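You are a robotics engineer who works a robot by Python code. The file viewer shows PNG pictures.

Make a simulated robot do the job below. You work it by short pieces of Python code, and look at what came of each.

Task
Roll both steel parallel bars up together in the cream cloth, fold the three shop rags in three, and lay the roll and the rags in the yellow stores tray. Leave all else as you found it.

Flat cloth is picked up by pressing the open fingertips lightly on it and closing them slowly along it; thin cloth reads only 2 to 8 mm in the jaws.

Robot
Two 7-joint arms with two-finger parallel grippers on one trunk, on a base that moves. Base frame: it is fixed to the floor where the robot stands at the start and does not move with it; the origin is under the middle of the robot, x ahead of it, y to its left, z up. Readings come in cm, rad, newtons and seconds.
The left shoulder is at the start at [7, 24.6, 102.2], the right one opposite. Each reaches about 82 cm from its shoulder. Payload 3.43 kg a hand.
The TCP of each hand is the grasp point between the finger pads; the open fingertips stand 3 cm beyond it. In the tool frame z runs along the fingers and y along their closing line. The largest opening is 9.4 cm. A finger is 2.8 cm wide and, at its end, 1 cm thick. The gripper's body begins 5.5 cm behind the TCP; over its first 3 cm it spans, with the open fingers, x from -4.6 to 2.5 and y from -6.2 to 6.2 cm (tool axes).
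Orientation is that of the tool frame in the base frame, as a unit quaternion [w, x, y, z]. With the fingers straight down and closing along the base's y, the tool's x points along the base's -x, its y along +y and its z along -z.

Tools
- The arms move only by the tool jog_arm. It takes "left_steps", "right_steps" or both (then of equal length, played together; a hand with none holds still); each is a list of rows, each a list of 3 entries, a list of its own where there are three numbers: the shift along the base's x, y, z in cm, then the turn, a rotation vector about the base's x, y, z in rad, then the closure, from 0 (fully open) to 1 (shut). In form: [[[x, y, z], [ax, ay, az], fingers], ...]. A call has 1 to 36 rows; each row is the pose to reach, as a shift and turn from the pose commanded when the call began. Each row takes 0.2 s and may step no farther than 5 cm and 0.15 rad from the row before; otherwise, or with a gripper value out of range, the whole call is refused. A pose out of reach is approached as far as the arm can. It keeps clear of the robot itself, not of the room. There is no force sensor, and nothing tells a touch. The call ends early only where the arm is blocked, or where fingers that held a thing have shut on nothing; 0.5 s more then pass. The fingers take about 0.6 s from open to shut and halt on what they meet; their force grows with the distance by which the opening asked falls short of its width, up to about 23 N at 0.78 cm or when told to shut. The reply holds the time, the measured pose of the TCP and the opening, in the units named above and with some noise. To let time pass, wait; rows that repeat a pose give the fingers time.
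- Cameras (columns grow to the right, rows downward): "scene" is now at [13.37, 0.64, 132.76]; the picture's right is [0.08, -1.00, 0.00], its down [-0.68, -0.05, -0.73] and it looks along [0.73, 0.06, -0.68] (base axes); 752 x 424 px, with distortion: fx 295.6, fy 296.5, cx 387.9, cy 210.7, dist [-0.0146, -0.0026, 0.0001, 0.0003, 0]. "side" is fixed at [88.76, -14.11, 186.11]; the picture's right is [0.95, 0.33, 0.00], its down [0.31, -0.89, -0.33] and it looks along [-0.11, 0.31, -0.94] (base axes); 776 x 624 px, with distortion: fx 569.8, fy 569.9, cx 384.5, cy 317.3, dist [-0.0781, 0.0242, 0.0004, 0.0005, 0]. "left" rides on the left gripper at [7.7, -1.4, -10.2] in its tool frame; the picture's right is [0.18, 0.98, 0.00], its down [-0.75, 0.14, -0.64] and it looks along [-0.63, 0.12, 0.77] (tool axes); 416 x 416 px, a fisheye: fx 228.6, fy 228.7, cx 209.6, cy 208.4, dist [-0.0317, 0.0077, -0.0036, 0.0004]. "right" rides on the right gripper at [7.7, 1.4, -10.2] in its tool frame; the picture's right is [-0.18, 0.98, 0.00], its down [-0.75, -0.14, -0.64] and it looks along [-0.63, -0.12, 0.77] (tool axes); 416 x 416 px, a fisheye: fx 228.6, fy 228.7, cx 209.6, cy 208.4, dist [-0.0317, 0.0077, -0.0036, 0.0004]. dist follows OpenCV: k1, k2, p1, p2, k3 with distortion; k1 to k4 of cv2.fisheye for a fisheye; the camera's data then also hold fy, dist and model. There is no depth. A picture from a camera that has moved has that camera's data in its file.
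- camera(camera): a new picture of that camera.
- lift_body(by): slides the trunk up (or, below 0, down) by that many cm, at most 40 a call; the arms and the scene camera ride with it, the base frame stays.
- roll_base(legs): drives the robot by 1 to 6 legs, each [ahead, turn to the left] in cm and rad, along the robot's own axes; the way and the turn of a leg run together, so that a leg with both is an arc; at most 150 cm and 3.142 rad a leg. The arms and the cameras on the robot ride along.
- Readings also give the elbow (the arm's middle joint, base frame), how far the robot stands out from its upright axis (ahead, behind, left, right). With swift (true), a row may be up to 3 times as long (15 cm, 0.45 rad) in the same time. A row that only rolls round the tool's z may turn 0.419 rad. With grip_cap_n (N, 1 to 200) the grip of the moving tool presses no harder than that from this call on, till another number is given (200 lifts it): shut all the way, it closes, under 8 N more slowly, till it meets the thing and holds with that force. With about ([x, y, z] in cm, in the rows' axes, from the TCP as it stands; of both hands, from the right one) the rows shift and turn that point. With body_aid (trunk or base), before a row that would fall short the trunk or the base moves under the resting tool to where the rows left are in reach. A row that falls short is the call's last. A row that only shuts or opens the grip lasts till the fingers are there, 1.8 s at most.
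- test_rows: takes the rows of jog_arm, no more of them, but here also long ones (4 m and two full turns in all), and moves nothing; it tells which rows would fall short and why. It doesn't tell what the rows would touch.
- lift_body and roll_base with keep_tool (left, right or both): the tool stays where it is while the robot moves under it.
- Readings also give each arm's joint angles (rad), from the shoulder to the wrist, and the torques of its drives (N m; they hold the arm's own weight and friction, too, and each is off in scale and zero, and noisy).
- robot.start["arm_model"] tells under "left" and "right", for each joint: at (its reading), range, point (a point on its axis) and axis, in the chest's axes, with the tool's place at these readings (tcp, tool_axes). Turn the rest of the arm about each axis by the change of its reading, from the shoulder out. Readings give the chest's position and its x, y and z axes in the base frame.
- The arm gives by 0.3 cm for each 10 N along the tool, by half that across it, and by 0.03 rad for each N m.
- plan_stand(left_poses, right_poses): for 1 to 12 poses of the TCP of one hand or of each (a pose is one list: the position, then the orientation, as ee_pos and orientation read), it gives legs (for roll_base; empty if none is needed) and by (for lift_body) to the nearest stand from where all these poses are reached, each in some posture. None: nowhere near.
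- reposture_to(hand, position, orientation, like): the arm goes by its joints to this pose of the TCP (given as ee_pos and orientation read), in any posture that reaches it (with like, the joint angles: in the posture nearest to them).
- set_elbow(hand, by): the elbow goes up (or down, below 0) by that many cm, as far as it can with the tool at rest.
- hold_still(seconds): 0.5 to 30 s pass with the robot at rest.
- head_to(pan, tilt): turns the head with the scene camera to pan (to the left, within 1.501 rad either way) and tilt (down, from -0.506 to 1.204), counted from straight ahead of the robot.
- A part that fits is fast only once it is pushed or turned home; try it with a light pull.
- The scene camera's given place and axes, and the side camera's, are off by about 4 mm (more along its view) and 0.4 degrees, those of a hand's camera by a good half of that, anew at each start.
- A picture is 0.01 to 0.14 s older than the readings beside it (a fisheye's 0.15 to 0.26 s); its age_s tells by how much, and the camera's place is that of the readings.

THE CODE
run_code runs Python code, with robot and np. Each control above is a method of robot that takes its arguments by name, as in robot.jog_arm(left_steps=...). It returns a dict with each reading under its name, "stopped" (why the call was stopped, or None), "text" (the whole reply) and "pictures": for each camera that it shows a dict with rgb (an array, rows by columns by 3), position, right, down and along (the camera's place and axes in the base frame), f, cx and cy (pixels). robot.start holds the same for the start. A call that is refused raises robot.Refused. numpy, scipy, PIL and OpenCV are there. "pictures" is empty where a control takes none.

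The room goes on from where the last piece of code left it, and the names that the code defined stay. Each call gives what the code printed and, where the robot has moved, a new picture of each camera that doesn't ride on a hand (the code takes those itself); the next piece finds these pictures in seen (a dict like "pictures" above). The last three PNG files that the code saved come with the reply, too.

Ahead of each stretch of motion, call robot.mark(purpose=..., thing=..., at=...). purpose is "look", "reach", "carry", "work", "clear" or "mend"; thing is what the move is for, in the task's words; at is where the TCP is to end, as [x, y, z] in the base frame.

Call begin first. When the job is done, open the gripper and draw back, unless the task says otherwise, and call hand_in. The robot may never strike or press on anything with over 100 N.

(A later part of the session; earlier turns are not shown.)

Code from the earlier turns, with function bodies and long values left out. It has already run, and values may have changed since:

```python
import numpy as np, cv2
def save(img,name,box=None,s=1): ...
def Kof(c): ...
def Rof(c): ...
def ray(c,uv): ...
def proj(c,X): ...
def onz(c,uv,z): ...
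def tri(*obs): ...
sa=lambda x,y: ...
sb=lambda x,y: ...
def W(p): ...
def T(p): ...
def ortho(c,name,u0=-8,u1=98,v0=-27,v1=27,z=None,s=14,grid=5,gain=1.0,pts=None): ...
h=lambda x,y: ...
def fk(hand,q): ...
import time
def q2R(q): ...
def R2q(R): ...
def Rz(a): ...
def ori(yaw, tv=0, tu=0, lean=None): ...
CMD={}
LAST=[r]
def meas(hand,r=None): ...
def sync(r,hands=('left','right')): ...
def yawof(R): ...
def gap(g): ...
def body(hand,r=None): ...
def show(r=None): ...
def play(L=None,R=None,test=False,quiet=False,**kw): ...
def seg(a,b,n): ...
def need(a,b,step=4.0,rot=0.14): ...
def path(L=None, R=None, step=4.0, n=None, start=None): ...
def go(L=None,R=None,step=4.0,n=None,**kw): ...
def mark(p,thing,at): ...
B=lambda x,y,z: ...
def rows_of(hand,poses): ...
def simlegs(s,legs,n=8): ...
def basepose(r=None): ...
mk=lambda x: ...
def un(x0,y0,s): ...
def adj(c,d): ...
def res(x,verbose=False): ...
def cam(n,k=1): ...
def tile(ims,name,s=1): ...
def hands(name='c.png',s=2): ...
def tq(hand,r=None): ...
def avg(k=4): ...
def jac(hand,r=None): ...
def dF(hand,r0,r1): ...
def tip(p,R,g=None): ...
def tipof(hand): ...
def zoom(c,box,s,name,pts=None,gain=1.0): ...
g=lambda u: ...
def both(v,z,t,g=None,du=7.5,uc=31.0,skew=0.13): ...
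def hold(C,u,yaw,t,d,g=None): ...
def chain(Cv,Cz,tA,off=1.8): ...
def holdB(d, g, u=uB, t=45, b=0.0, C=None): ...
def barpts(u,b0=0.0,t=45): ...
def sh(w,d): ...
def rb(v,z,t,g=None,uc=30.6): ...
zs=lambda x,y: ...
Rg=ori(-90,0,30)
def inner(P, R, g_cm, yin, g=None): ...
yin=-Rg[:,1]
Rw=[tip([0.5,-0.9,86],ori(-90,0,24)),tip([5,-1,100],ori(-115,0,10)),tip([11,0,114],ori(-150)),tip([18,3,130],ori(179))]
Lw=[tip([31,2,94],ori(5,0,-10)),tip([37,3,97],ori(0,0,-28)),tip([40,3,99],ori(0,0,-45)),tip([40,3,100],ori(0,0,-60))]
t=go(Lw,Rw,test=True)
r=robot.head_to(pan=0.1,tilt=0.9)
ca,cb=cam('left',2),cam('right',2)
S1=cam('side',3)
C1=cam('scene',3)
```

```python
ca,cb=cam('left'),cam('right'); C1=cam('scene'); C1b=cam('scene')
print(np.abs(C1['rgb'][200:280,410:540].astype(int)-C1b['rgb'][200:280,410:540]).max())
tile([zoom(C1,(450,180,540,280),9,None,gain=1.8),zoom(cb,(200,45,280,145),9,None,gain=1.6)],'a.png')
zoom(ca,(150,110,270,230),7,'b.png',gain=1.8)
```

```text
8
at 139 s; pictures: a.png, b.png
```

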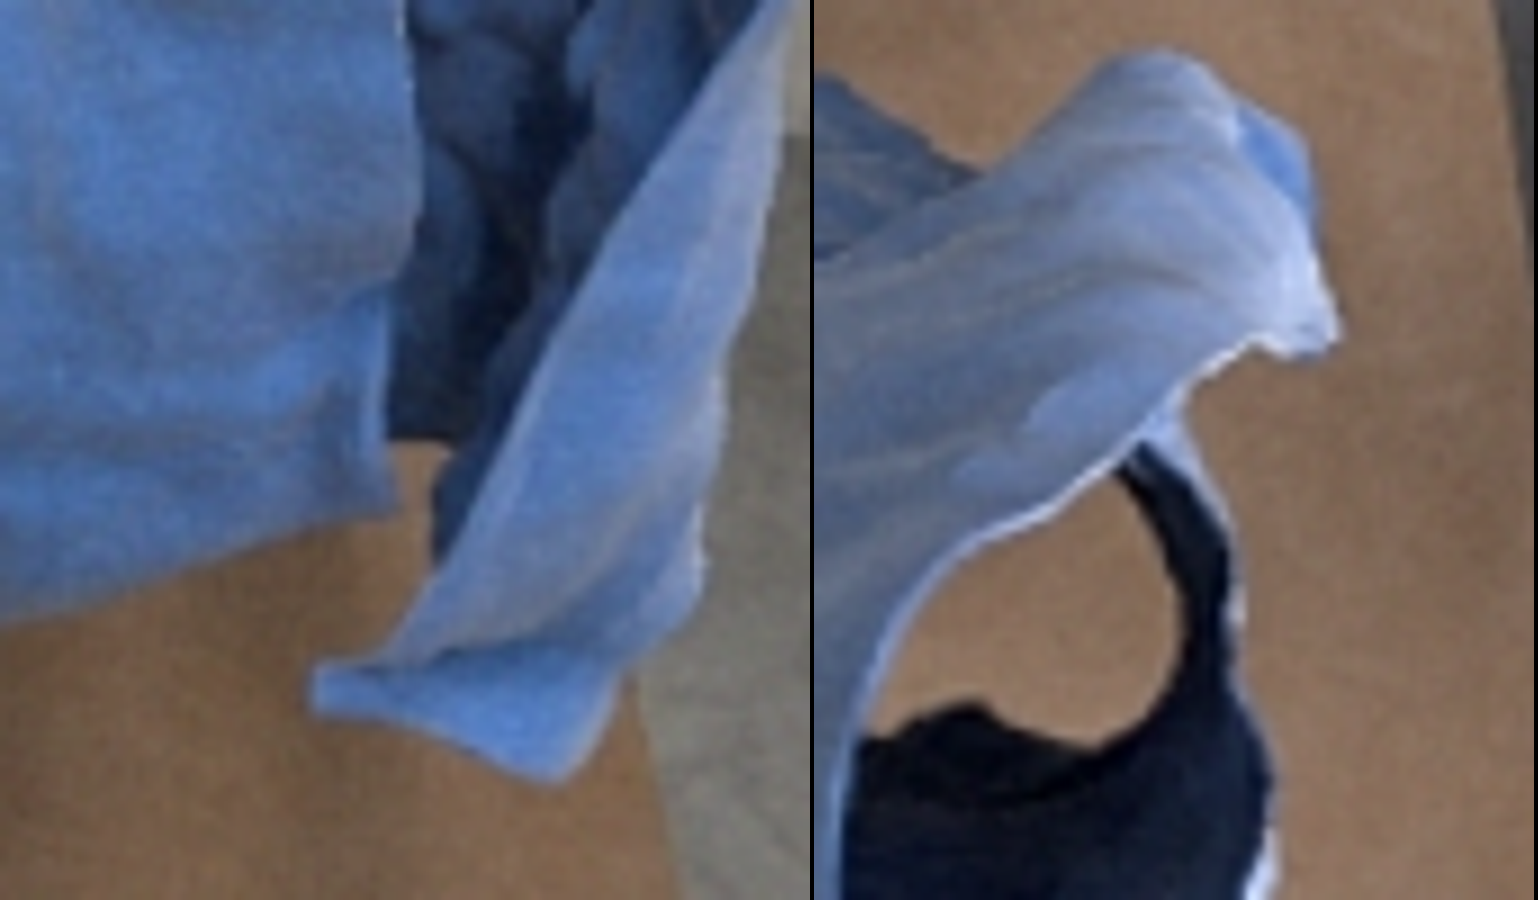

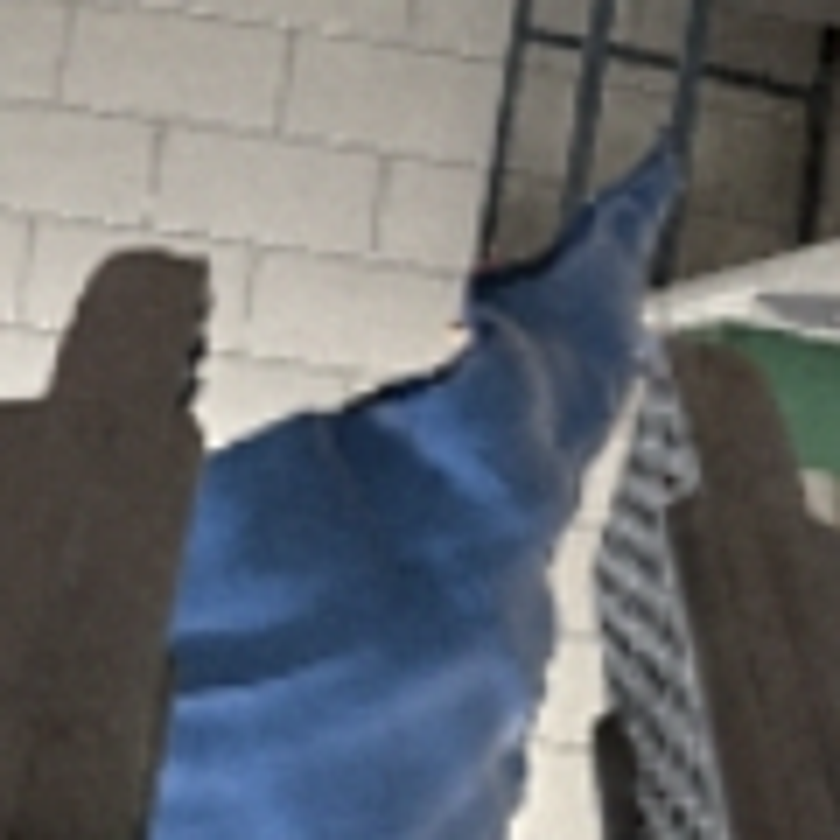

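```python
z1=un(450,180,9); z2=lambda x,y: un(200,45,9)(x-814,y); z3=un(150,110,7)
for n,a,b in [('P',(312,712),(1338,340)),('P up',(318,668),(1300,357)),('P bend',(390,660),(1255,342)),('P low2',(555,780),(1305,140)),('P low3',(700,590),(1160,55))]:
    X,e=tri((C1,z1(*a)),(cb,z2(*b))); print(n,T(X),e, 'in left',(proj(ca,X)-[150,110])*7)
for z in (96,98,100,102,104):
    X=onz(C1,z1(397,508),z); print('Q',T(X),(proj(cb,X)-[200,45])*9+[814,0],(proj(ca,X)-[150,110])*7)
def match_curve(cA,ptsA,cB,curveB):
    cu=np.array(curveB,float); t=np.linspace(0,len(cu)-1,300); cu=np.c_[np.interp(t,range(len(cu)),cu[:,0]),np.interp(t,range(len(cu)),cu[:,1])]
    for p in ptsA:
        best=min((tri((cA,p),(cB,q)) for q in cu),key=lambda o:sum(o[1])); print(T(best[0]),best[1])
match_curve(C1,[z1(*p) for p in [(780,0),(640,190),(540,360),(460,520),(400,640)]],cb,[z2(*p) for p in [(830,890),(860,720),(900,620),(970,545),(1060,500),(1130,440),(1200,375),(1255,342)]])
X,e=tri((ca,z3(672,130)),(cam('side'),(320,368))); print('bottom',T(X),e)
```

```text
P [ 17.15  10.95 106.13] [0.13, 0.13] in left [-37.35 608.55]
P up [ 17.19  10.25 106.47] [0.03, 0.03] in left [-11.56 626.44]
P bend [ 16.42   9.76 106.52] [0.5, 0.5] in left [ 12.74 626.87]
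P low2 [ 13.23  11.21 105.15] [0.06, 0.06] in left [-15.57 552.26]
P low3 [ 11.22   8.72 107.18] [0.11, 0.11] in left [ 74.19 629.39]
Q [11.51 -0.17 96.  ] [697.03 134.58] [453.01 277.68]
Q [12.27  1.21 98.  ] [760.89 155.73] [393.93 339.45]
Q [ 13.03   2.6  100.  ] [830.58 179.87] [332.48 404.51]
Q [ 13.79   3.99 102.  ] [906.73 207.53] [268.96 472.66]
Q [ 14.54   5.38 104.  ] [990.01 239.33] [203.77 543.57]
[ 14.57   7.83 119.38] [0.15, 0.15]
[ 15.18   8.24 116.06] [0.09, 0.09]
[ 15.64   8.71 112.88] [0.17, 0.17]
[ 16.03   9.24 109.65] [0.33, 0.33]
[ 16.36   9.68 106.99] [0.47, 0.47]
bottom [17.87 -3.79 92.08] [0.28, 0.28]
at 139 s; pictures: none, as the robot has not moved
```

```python
print([T(onz(cb,z2(*p),106))[:2] for p in [(1170,400),(1235,540),(1240,700),(1120,470),(1180,600),(1170,700),(1100,750)]])
Rl=ori(0,0,-85); Rl=Rz(np.radians(12))@Rl
Pc=np.array([16.5,10.0,107.3])
def appr(d,g,side=0.9): return tip(Pc+d*Rl[:,2]+side*np.array([-np.sin(.21),np.cos(.21),0]),Rl,g)
Lw=[appr(-12,gap(3.4)),appr(-4.5,gap(3.4))]
t=go(Lw+[appr(2,1)],None,test=True)
if 'every row' in t['text']:
    mark('reach','blue shop rag',appr(2,1)[0])
    go(Lw,None,step=[4,2.5])
    ca,cb=cam('left'),cam('right'); C1=cam('scene')
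    tile([zoom(C1,(420,170,540,290),7,None,gain=1.8),zoom(cb,(190,45,300,165),7,None,gain=1.6)],'a.png')
    zoom(ca,(110,70,310,260),4.5,'b.png',gain=1.8)
```

```text
[array([17.79,  7.86]), array([20.65,  8.61]), array([23.83,  8.26]), array([18.97,  6.75]), array([21.66,  7.43]), array([23.62,  6.94]), array([24.41,  5.47])]
test: 9 rows; left hand would fall short: row 4, 5, 6, 7 (row 4: joint 4 at its end (1 is at the shoulder); short by 2.4 cm and 0.07 rad; another posture of the arm reaches the last pose; with body_aid the robot looks for a place from which the rows are in reach)
at 139 s; pictures: scene, side
```

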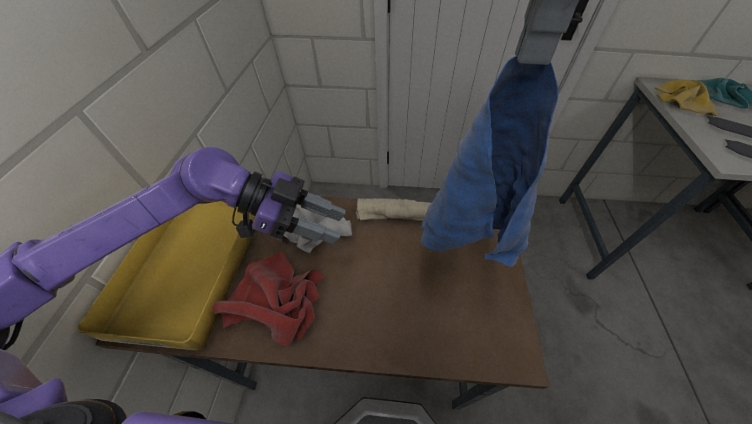

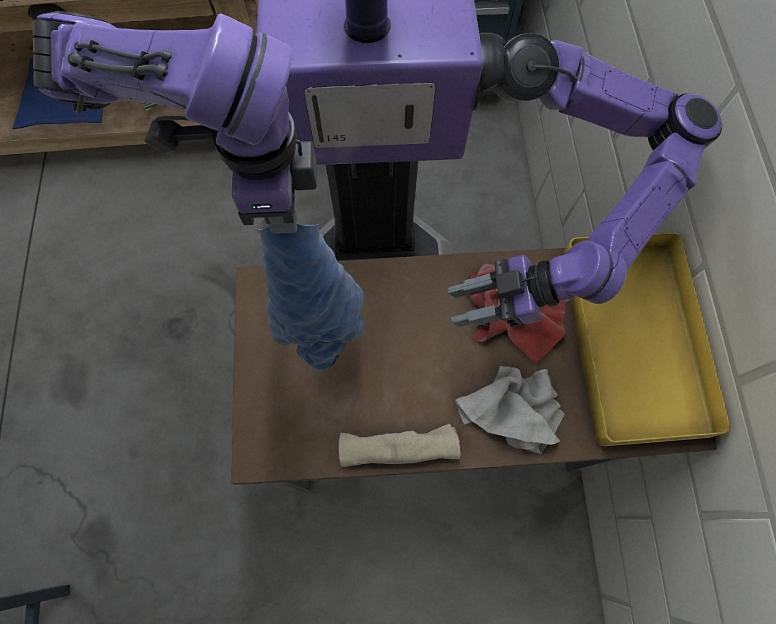

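```python
ya=np.radians(6); Rl=Rz(ya)@ori(0,0,-85)
def appr(d,g,side=0.9): return tip(Pc+d*Rl[:,2]+side*np.array([-np.sin(ya),np.cos(ya),0]),Rl,g)
Lw=[tip([29,11,106],ori(0,0,-76),gap(3.4)),appr(-4.5,gap(3.4),1.2)]
t=go(Lw+[appr(2,1)],None,test=True)
if 'every row' in t['text']:
    mark('reach','blue shop rag',appr(2,1)[0])
    go(Lw,None,step=[4,2.5])
    ca,cb=cam('left'),cam('right'); C1=cam('scene')
    tile([zoom(C1,(420,170,540,290),7,None,gain=1.8),zoom(cb,(190,45,300,165),7,None,gain=1.6)],'a.png')
    zoom(ca,(110,70,310,260),4.5,'b.png',gain=1.8)
```

```text
test: 9 rows; every row is in reach
t 141.7 stopped: None
  left tcp [ 23.79  12.05 108.01] err [-0.02  0.08  0.06] yaw 6 z [-0.99 -0.11 -0.08] gap 3.33 elbow [ 75.2   20.89 105.4 ] q [1.04 0.96 1.89 2.46 1.28 0.28 3.01]
  right tcp [ 18.05   3.01 133.07] err [0.05 0.01 0.07] yaw 179 z [-0. -0. -1.] gap 0.18 elbow [ -4.51  22.36 136.6 ] q [2.53 0.39 1.36 1.26 1.28 2.64 1.42]
at 142 s; pictures: scene, side, a.png, b.png
```

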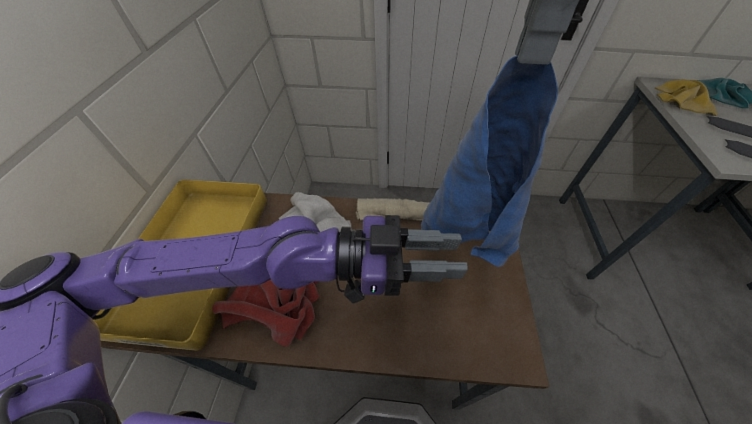

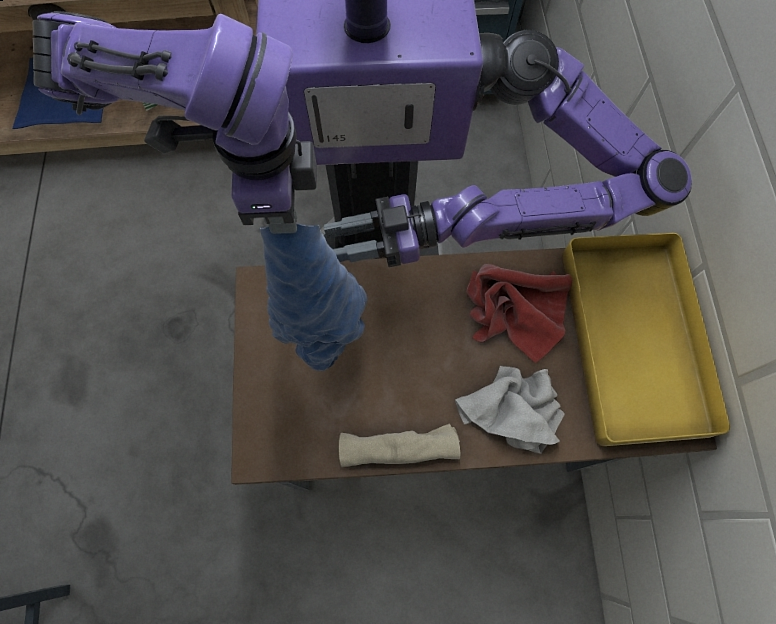

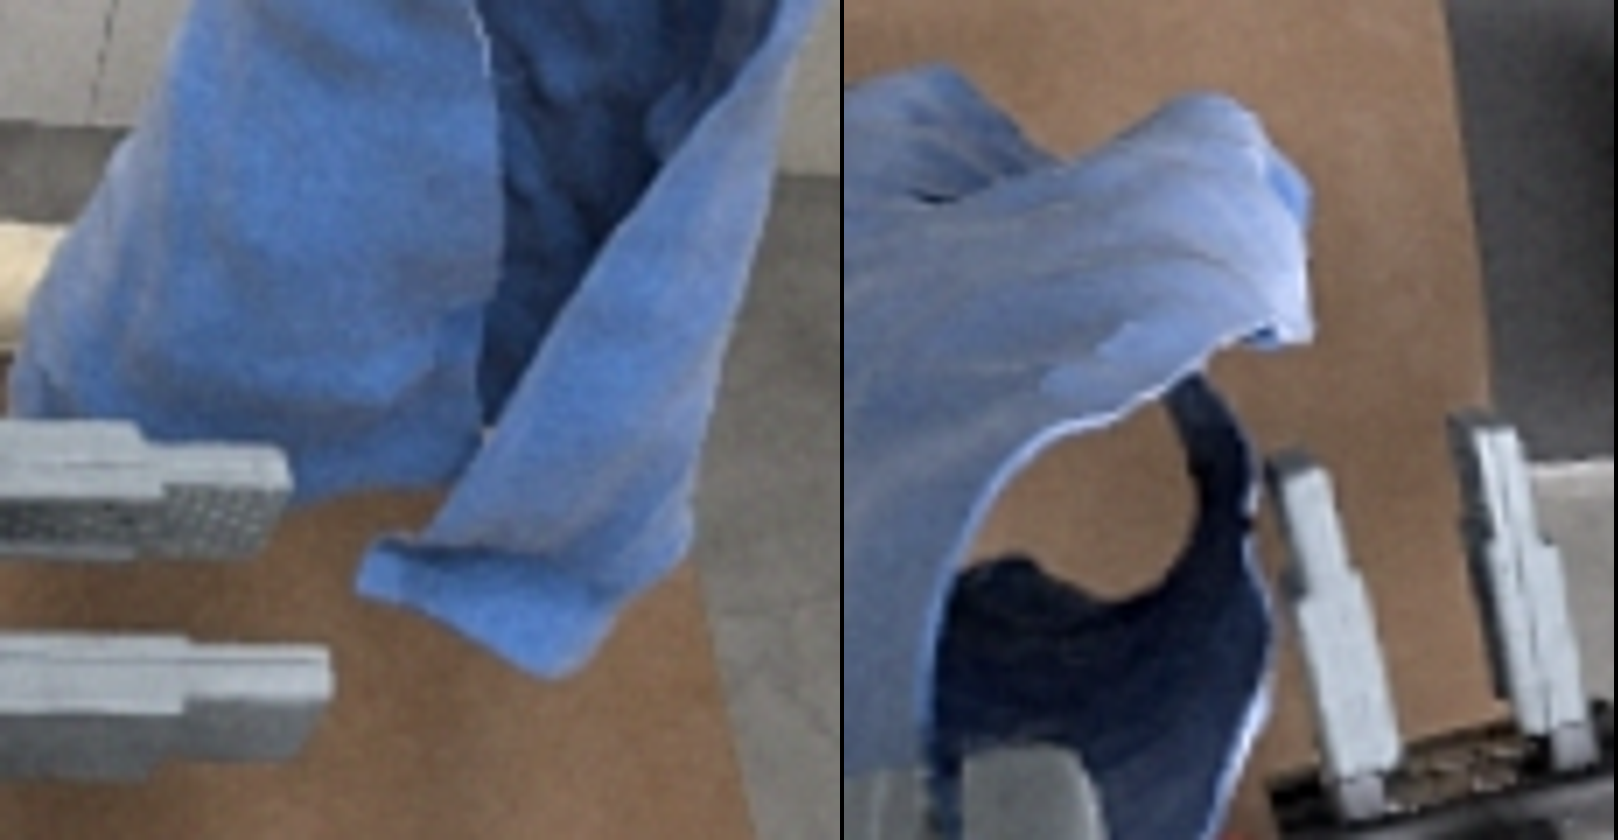

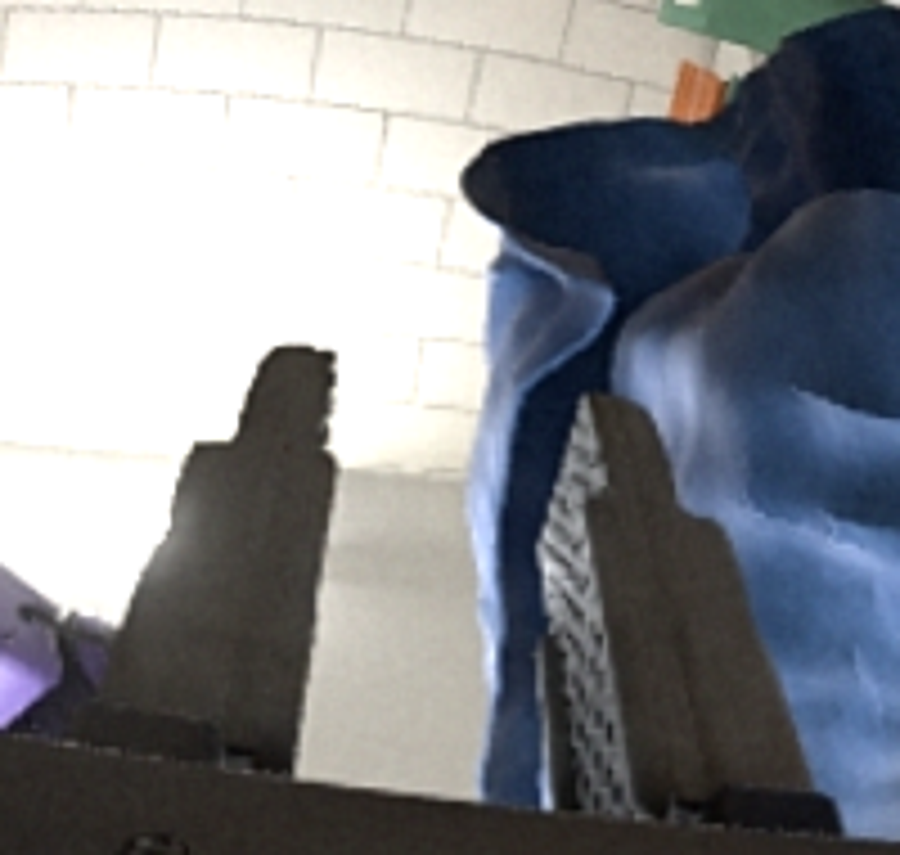

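```python
ims=[]
for i in range(3):
    ca=cam('left'); ims.append(zoom(ca,(190,85,280,190),6,None,gain=1.8))
tile(ims,'b.png')
cb=cam('right'); C1=cam('scene')
tile([zoom(C1,(450,210,540,280),9,None,gain=1.8),zoom(cb,(220,55,300,125),9,None,gain=1.6)],'a.png')
```

```text
at 142 s; pictures: b.png, a.png
```

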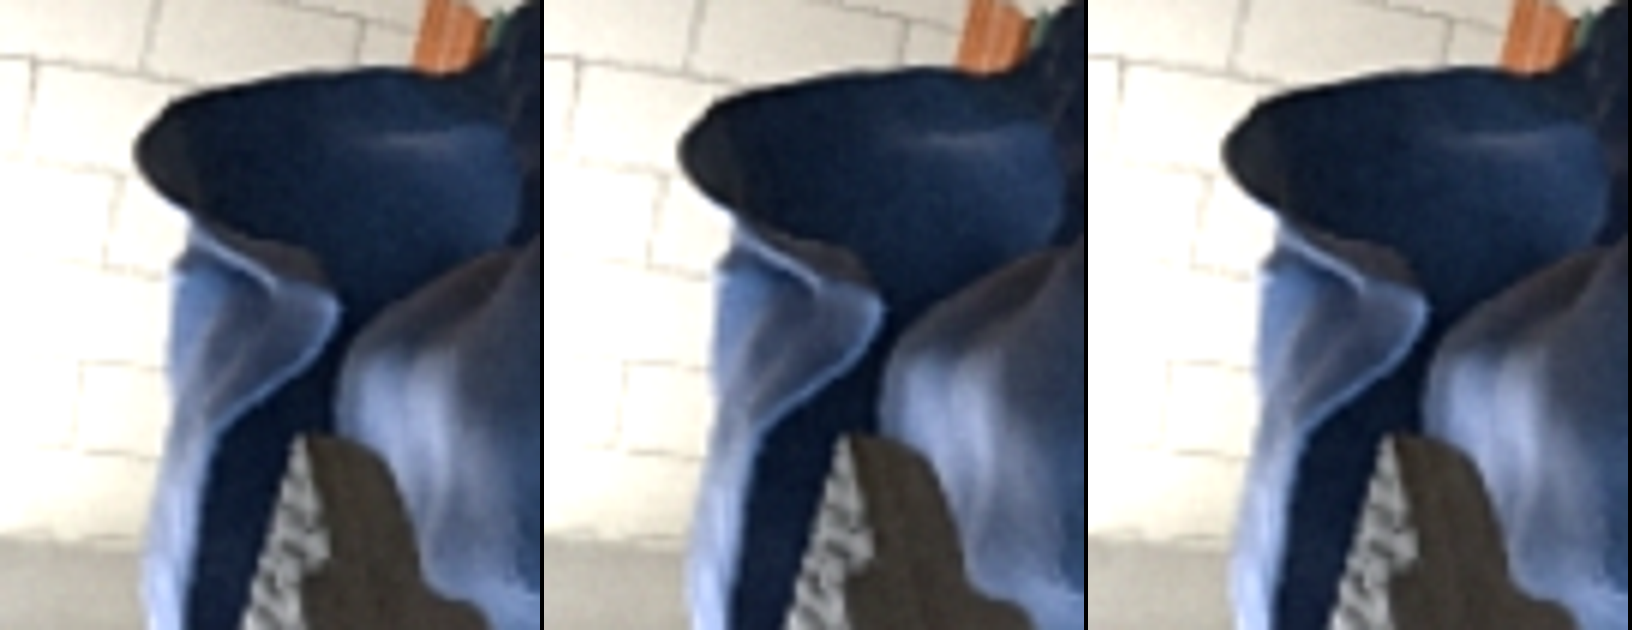

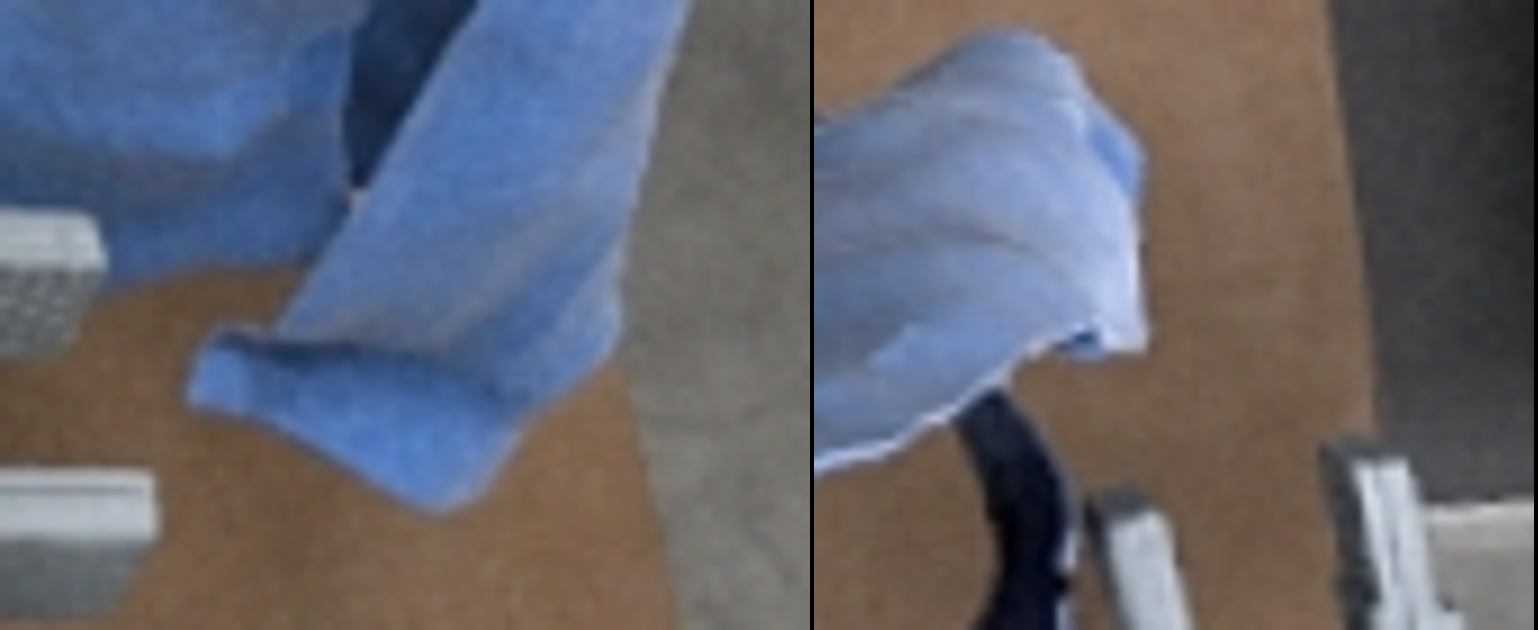

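```python
z1=un(450,210,9); z2=lambda x,y: un(220,55,9)(x-814,y); z3=un(190,85,6)
def intool(hand,Xw):
    p,R=meas(hand); return (T(Xw)-(p+3*R[:,2]))@R
for n,a,b,c in [('corner',(188,403),(1146,350),(190,222)),('bend',(215,330),(1060,352),(340,308)),('low',(440,512),(1140,160),(135,150))]:
    X,e=tri((C1,z1(*a)),(cb,z2(*b)),(ca,z3(*c))); print(n,T(X),e,intool('left',X))
match_curve(ca,[z3(*p) for p in [(300,360),(215,435),(190,600)]],C1,[z1(*p) for p in [(215,330),(275,332),(350,205),(410,100),(475,0)]])
print(meas('left')[1])
```

```text
corner [ 18.94  10.58 105.3 ] [0.65, 0.16, 0.63] [2.28 0.95 2.19]
bend [ 18.63   8.91 105.86] [0.17, 0.18, 0.14] [1.68 2.58 2.62]
low [ 15.18  11.24 104.87] [0.26, 0.27, 0.08] [ 2.39 -0.11  5.88]
[ 18.4    9.19 106.57] [0.0, 0.0]
[ 18.18  10.   107.86] [0.0, 0.0]
[ 17.81   9.68 110.57] [0.0, 0.0]
[[ 0.08  0.11 -0.99]
 [ 0.01 -0.99 -0.11]
 [-1.   -0.   -0.08]]
at 142 s; pictures: none, as the robot has not moved
```

```python
Lw=[tip([20.6,10.6,106.9],Rl,gap(3.6)),tip([18.3,10.05,106.7],Rl),tip([15.4,10.0,106.6],Rl)]
t=go(Lw,None,test=True)
if 'every row' in t['text']:
    go(Lw,None,step=1.0)
    ca,cb=cam('left'),cam('right'); C1=cam('scene')
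    tile([zoom(C1,(420,170,540,290),7,None,gain=1.8),zoom(cb,(190,45,300,165),7,None,gain=1.6)],'a.png')
    zoom(ca,(110,70,310,260),4.5,'b.png',gain=1.8)
```

```text
test: 3 rows; every row is in reach
t 144.5 stopped: None
  left tcp [ 18.35  10.37 106.9 ] err [-0.03  0.06  0.04] yaw 7 z [-0.99 -0.1  -0.09] gap 3.63 elbow [68.52 18.91 98.4 ] q [0.82 0.65 2.04 2.31 1.01 0.5  2.98]
  right tcp [ 18.01   2.99 133.05] err [ 0.01 -0.01  0.05] yaw 179 z [-0. -0. -1.] gap 0.18 elbow [ -4.6  22.4 136.6] q [2.52 0.4  1.36 1.27 1.28 2.63 1.43]
at 145 s; pictures: scene, side, a.png, b.png
```

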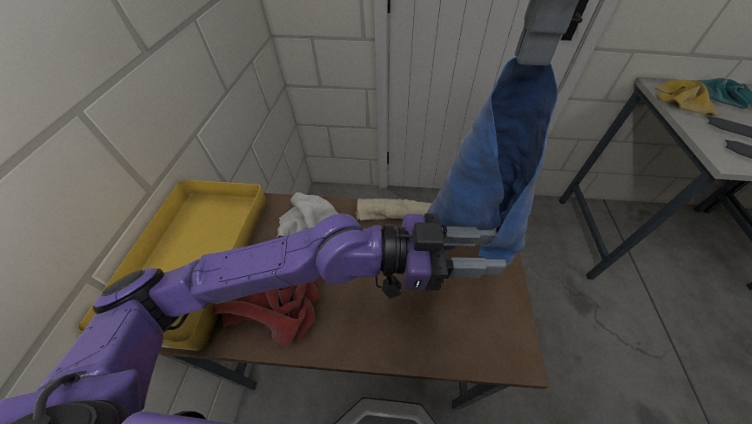

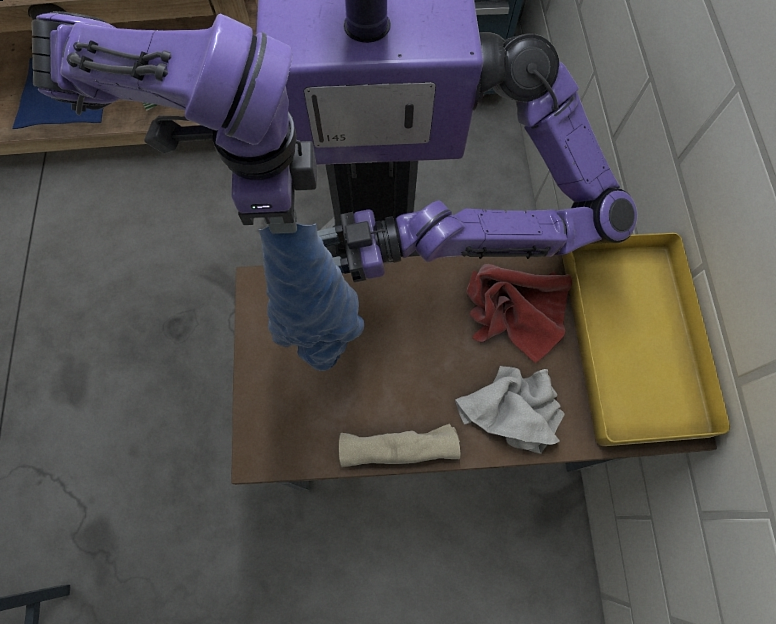

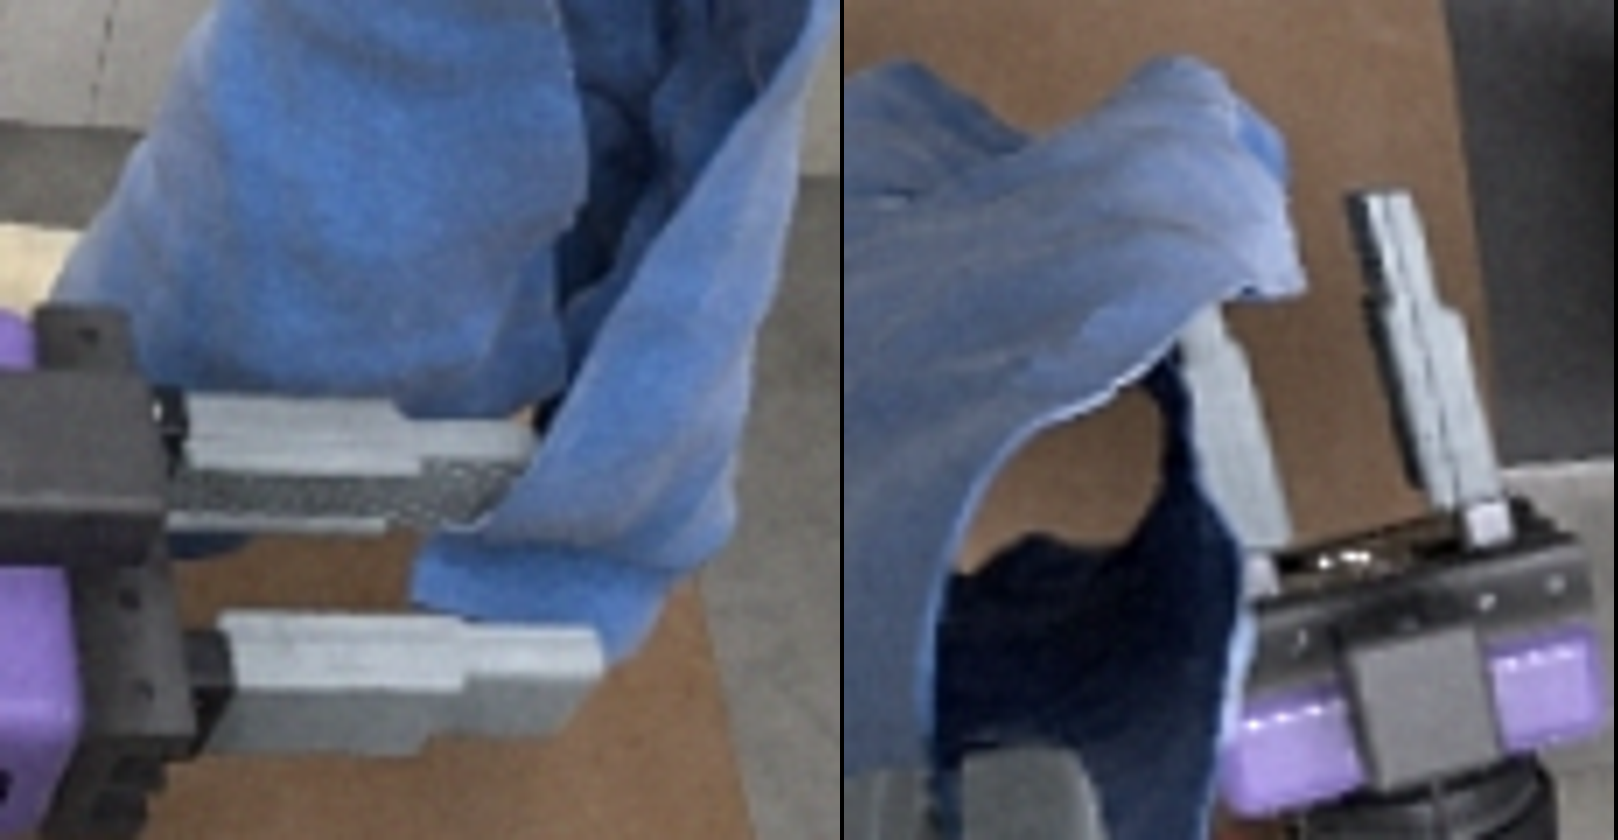

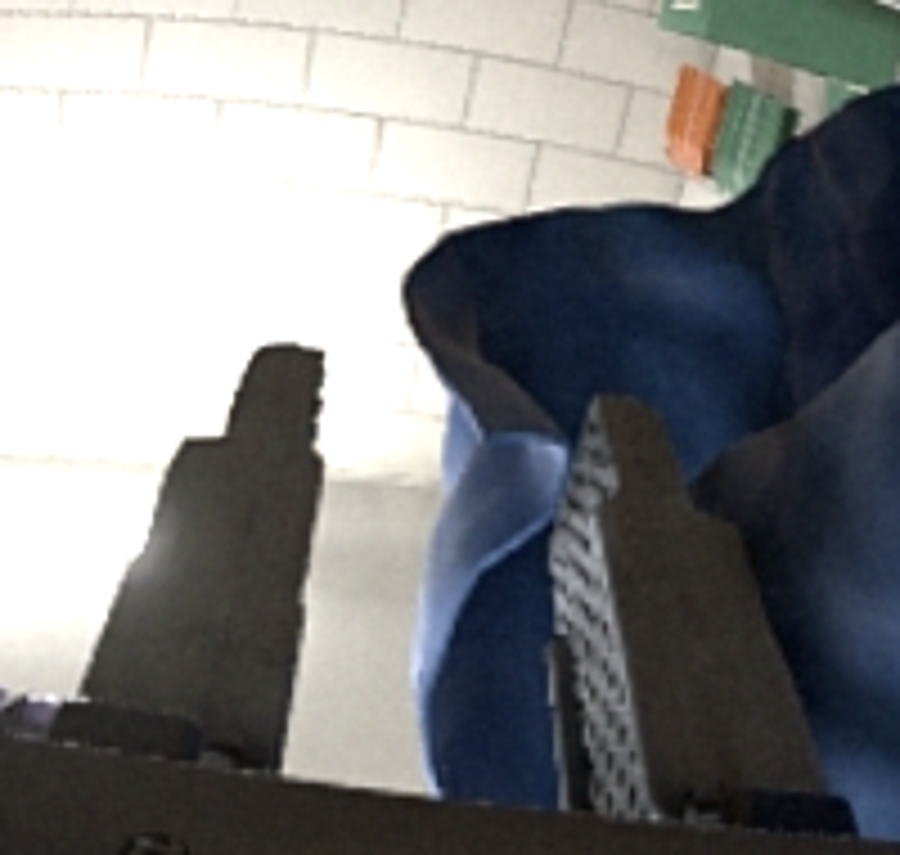

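```python
mark('work','blue shop rag',[17.6,10,106.7])
go([tip([14.7,9.9,106.45],Rl,gap(2.6)),tip([14.6,9.8,106.45],Rl,1)],None,n=[2,4])
ca,cb=cam('left'),cam('right'); C1=cam('scene')
tile([zoom(C1,(420,170,540,290),7,None,gain=1.8),zoom(ca,(130,90,290,250),5,None,gain=1.8)],'a.png')
```

```text
t 156.5 stopped: None
  left tcp [ 17.55  10.16 106.75] err [-0.02  0.05  0.04] yaw 7 z [-0.99 -0.1  -0.09] gap 0.67 elbow [66.63 19.59 96.  ] q [0.73 0.57 2.12 2.29 0.98 0.6  2.89]
  right tcp [ 18.01   2.99 133.06] err [ 0.01 -0.01  0.06] yaw 179 z [-0. -0. -1.] gap 0.18 elbow [ -4.51  22.36 136.6 ] q [2.53 0.39 1.36 1.26 1.28 2.64 1.42]
at 157 s; pictures: scene, side, a.png
```

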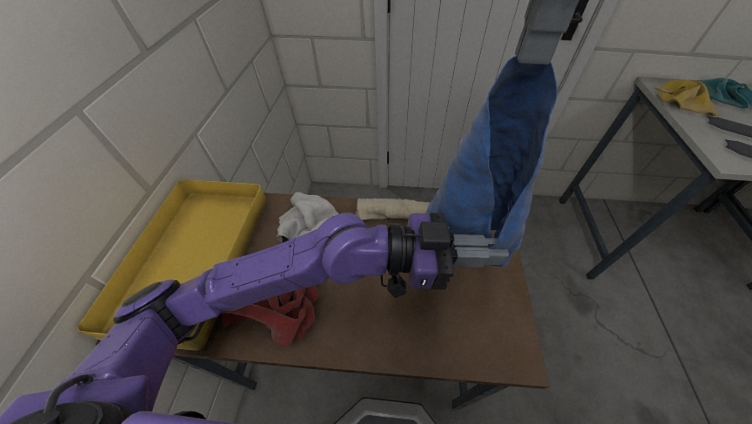

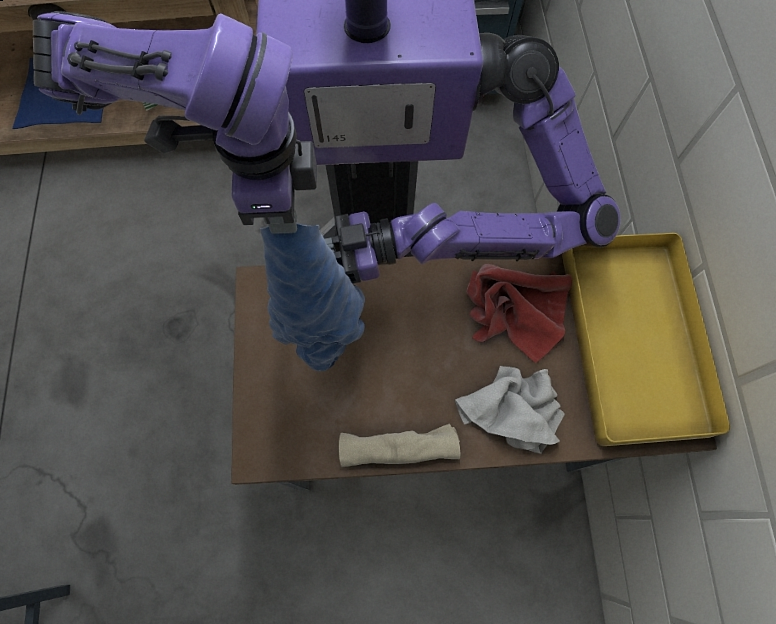

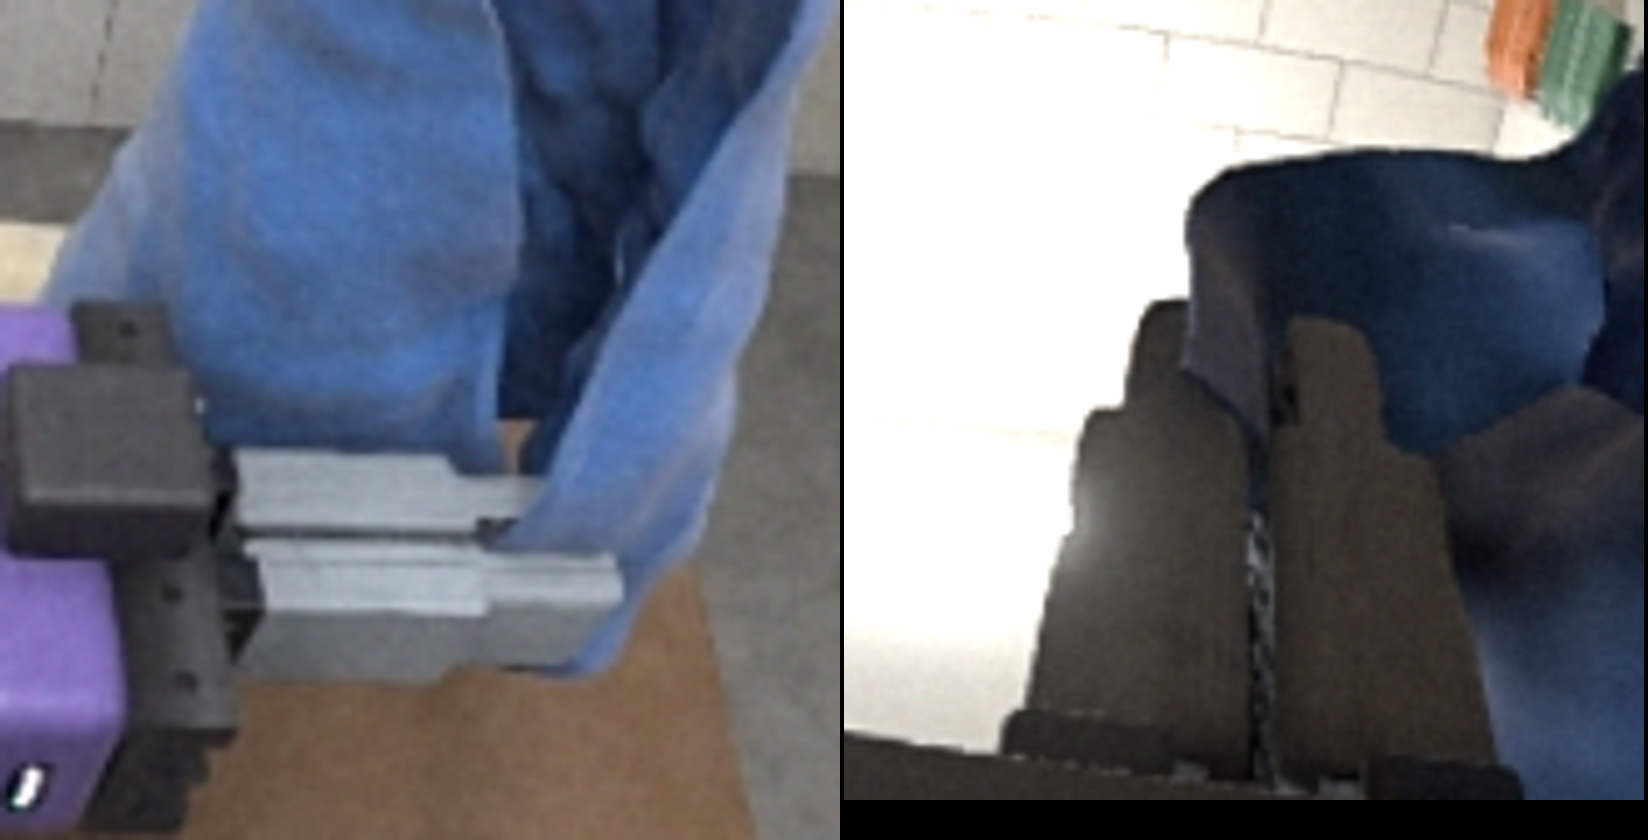

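```python
Lw=[tip([23,9,110],ori(3,0,-62)),tip([31,6,117],ori(0,0,-30))]
Rw=[tip([14,3,128.5],ori(179)),tip([11,3,122],ori(185,0,8))]
t=go(Lw,Rw,test=True)
if 'every row' in t['text']:
    mark('mend','blue shop rag',Lw[-1][0])
    go(Lw,Rw,step=3)
```

```text
test: 8 rows; every row is in reach
t 158.9 stopped: None
  left tcp [ 32.46   6.   119.62] err [-0.04  0.    0.02] yaw -0 z [-0.5  -0.   -0.87] gap 0.67 elbow [ 69.71  14.51 119.3 ] q [1.73 0.7  2.06 1.93 1.42 1.89 2.36]
  right tcp [ 10.58   3.05 125.01] err [-0.    0.05  0.04] yaw -175 z [ 0.14  0.   -0.99] gap 0.18 elbow [-14.85  22.78 129.2 ] q [2.32 0.81 1.49 1.66 1.36 2.37 1.57]
at 159 s; pictures: scene, side
```

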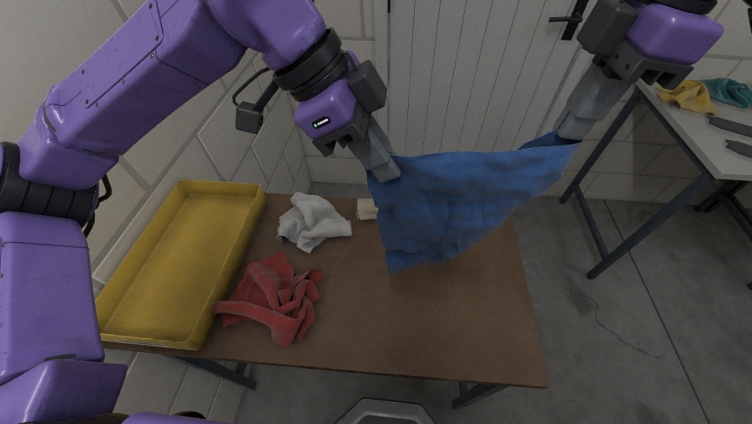

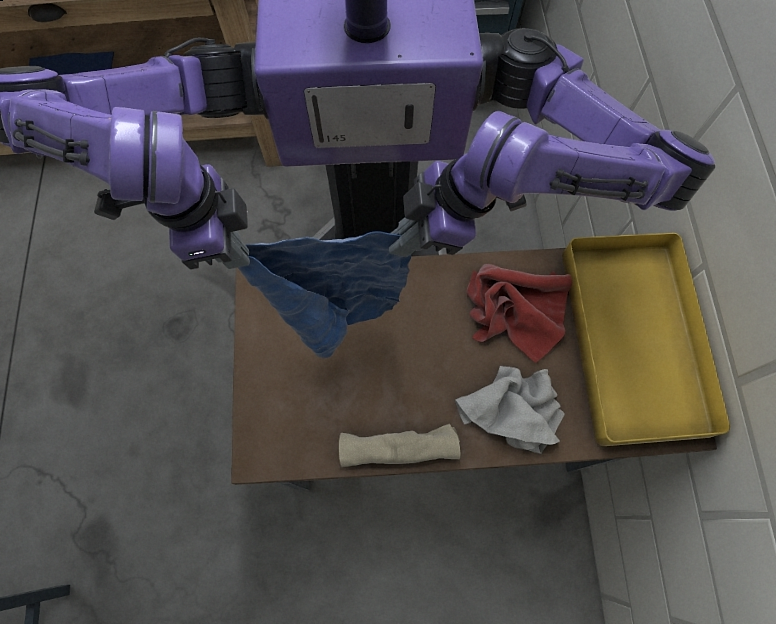

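```python
Lw=[tip([31,5,123],ori(0,0,-12)),tip([29,4,128],ori(0,0,0)),None,None]
Rw=[tip([12,3,115],ori(190,0,20)),tip([17,3,108.5],ori(200,0,35)),(None,None,gap(3.6)),tip([11,3,108],ori(235,0,45))]
t=go(Lw,Rw,test=True)
if 'every row' in t['text']:
    go(Lw,Rw,step=3,n=[0,0,3,0])
```

```text
test: 12 rows; every row is in reach
t 163.4 stopped: None
  left tcp [ 28.99   4.   131.03] err [-0.01 -0.    0.03] yaw 0 z [-0. -0. -1.] gap 0.63 elbow [ 55.69  18.31 135.5 ] q [2.4  0.19 1.54 1.19 1.27 2.57 1.69]
  right tcp [  8.88   3.   110.21] err [0.   0.   0.09] yaw -116 z [ 0.71 -0.   -0.71] gap 3.59 elbow [-23.39  29.82 115.9 ] q [1.71 1.33 1.71 2.04 1.88 1.51 0.85]
at 164 s; pictures: scene, side
```

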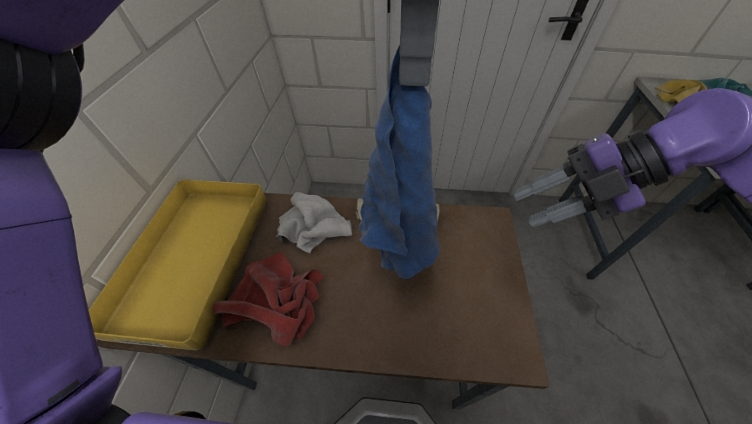

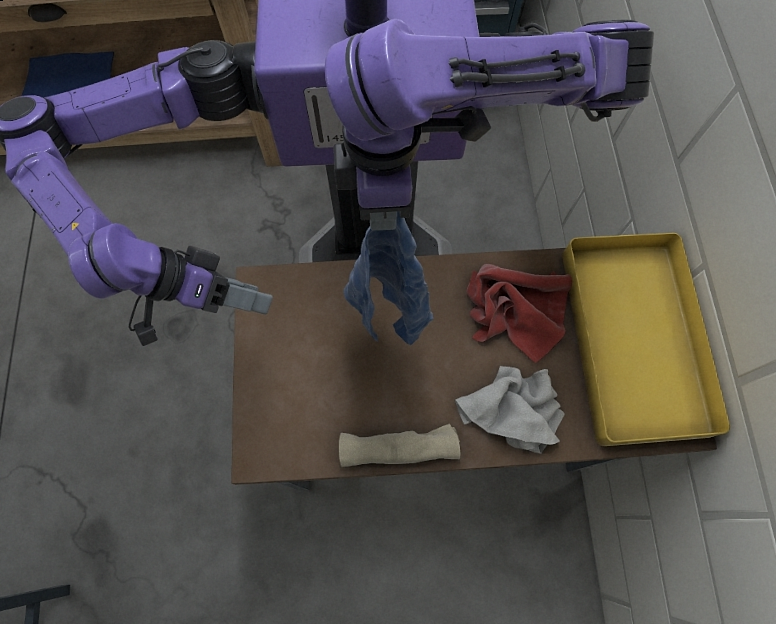

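```python
time.sleep(3.5)
ca,cb=cam('left'),cam('right'); C1=cam('scene'); S1=cam('side')
tile([zoom(C1,(345,40,460,290),3.6,None,gain=1.8),zoom(S1,(330,200,450,360),5.6,None,gain=1.6)],'a.png')
tile([zoom(ca,(100,20,320,240),3.8,None,gain=1.6),zoom(cb,(60,20,360,260),3.4,None,gain=1.8)],'b.png')
```

```text
at 167 s; pictures: a.png, b.png
```

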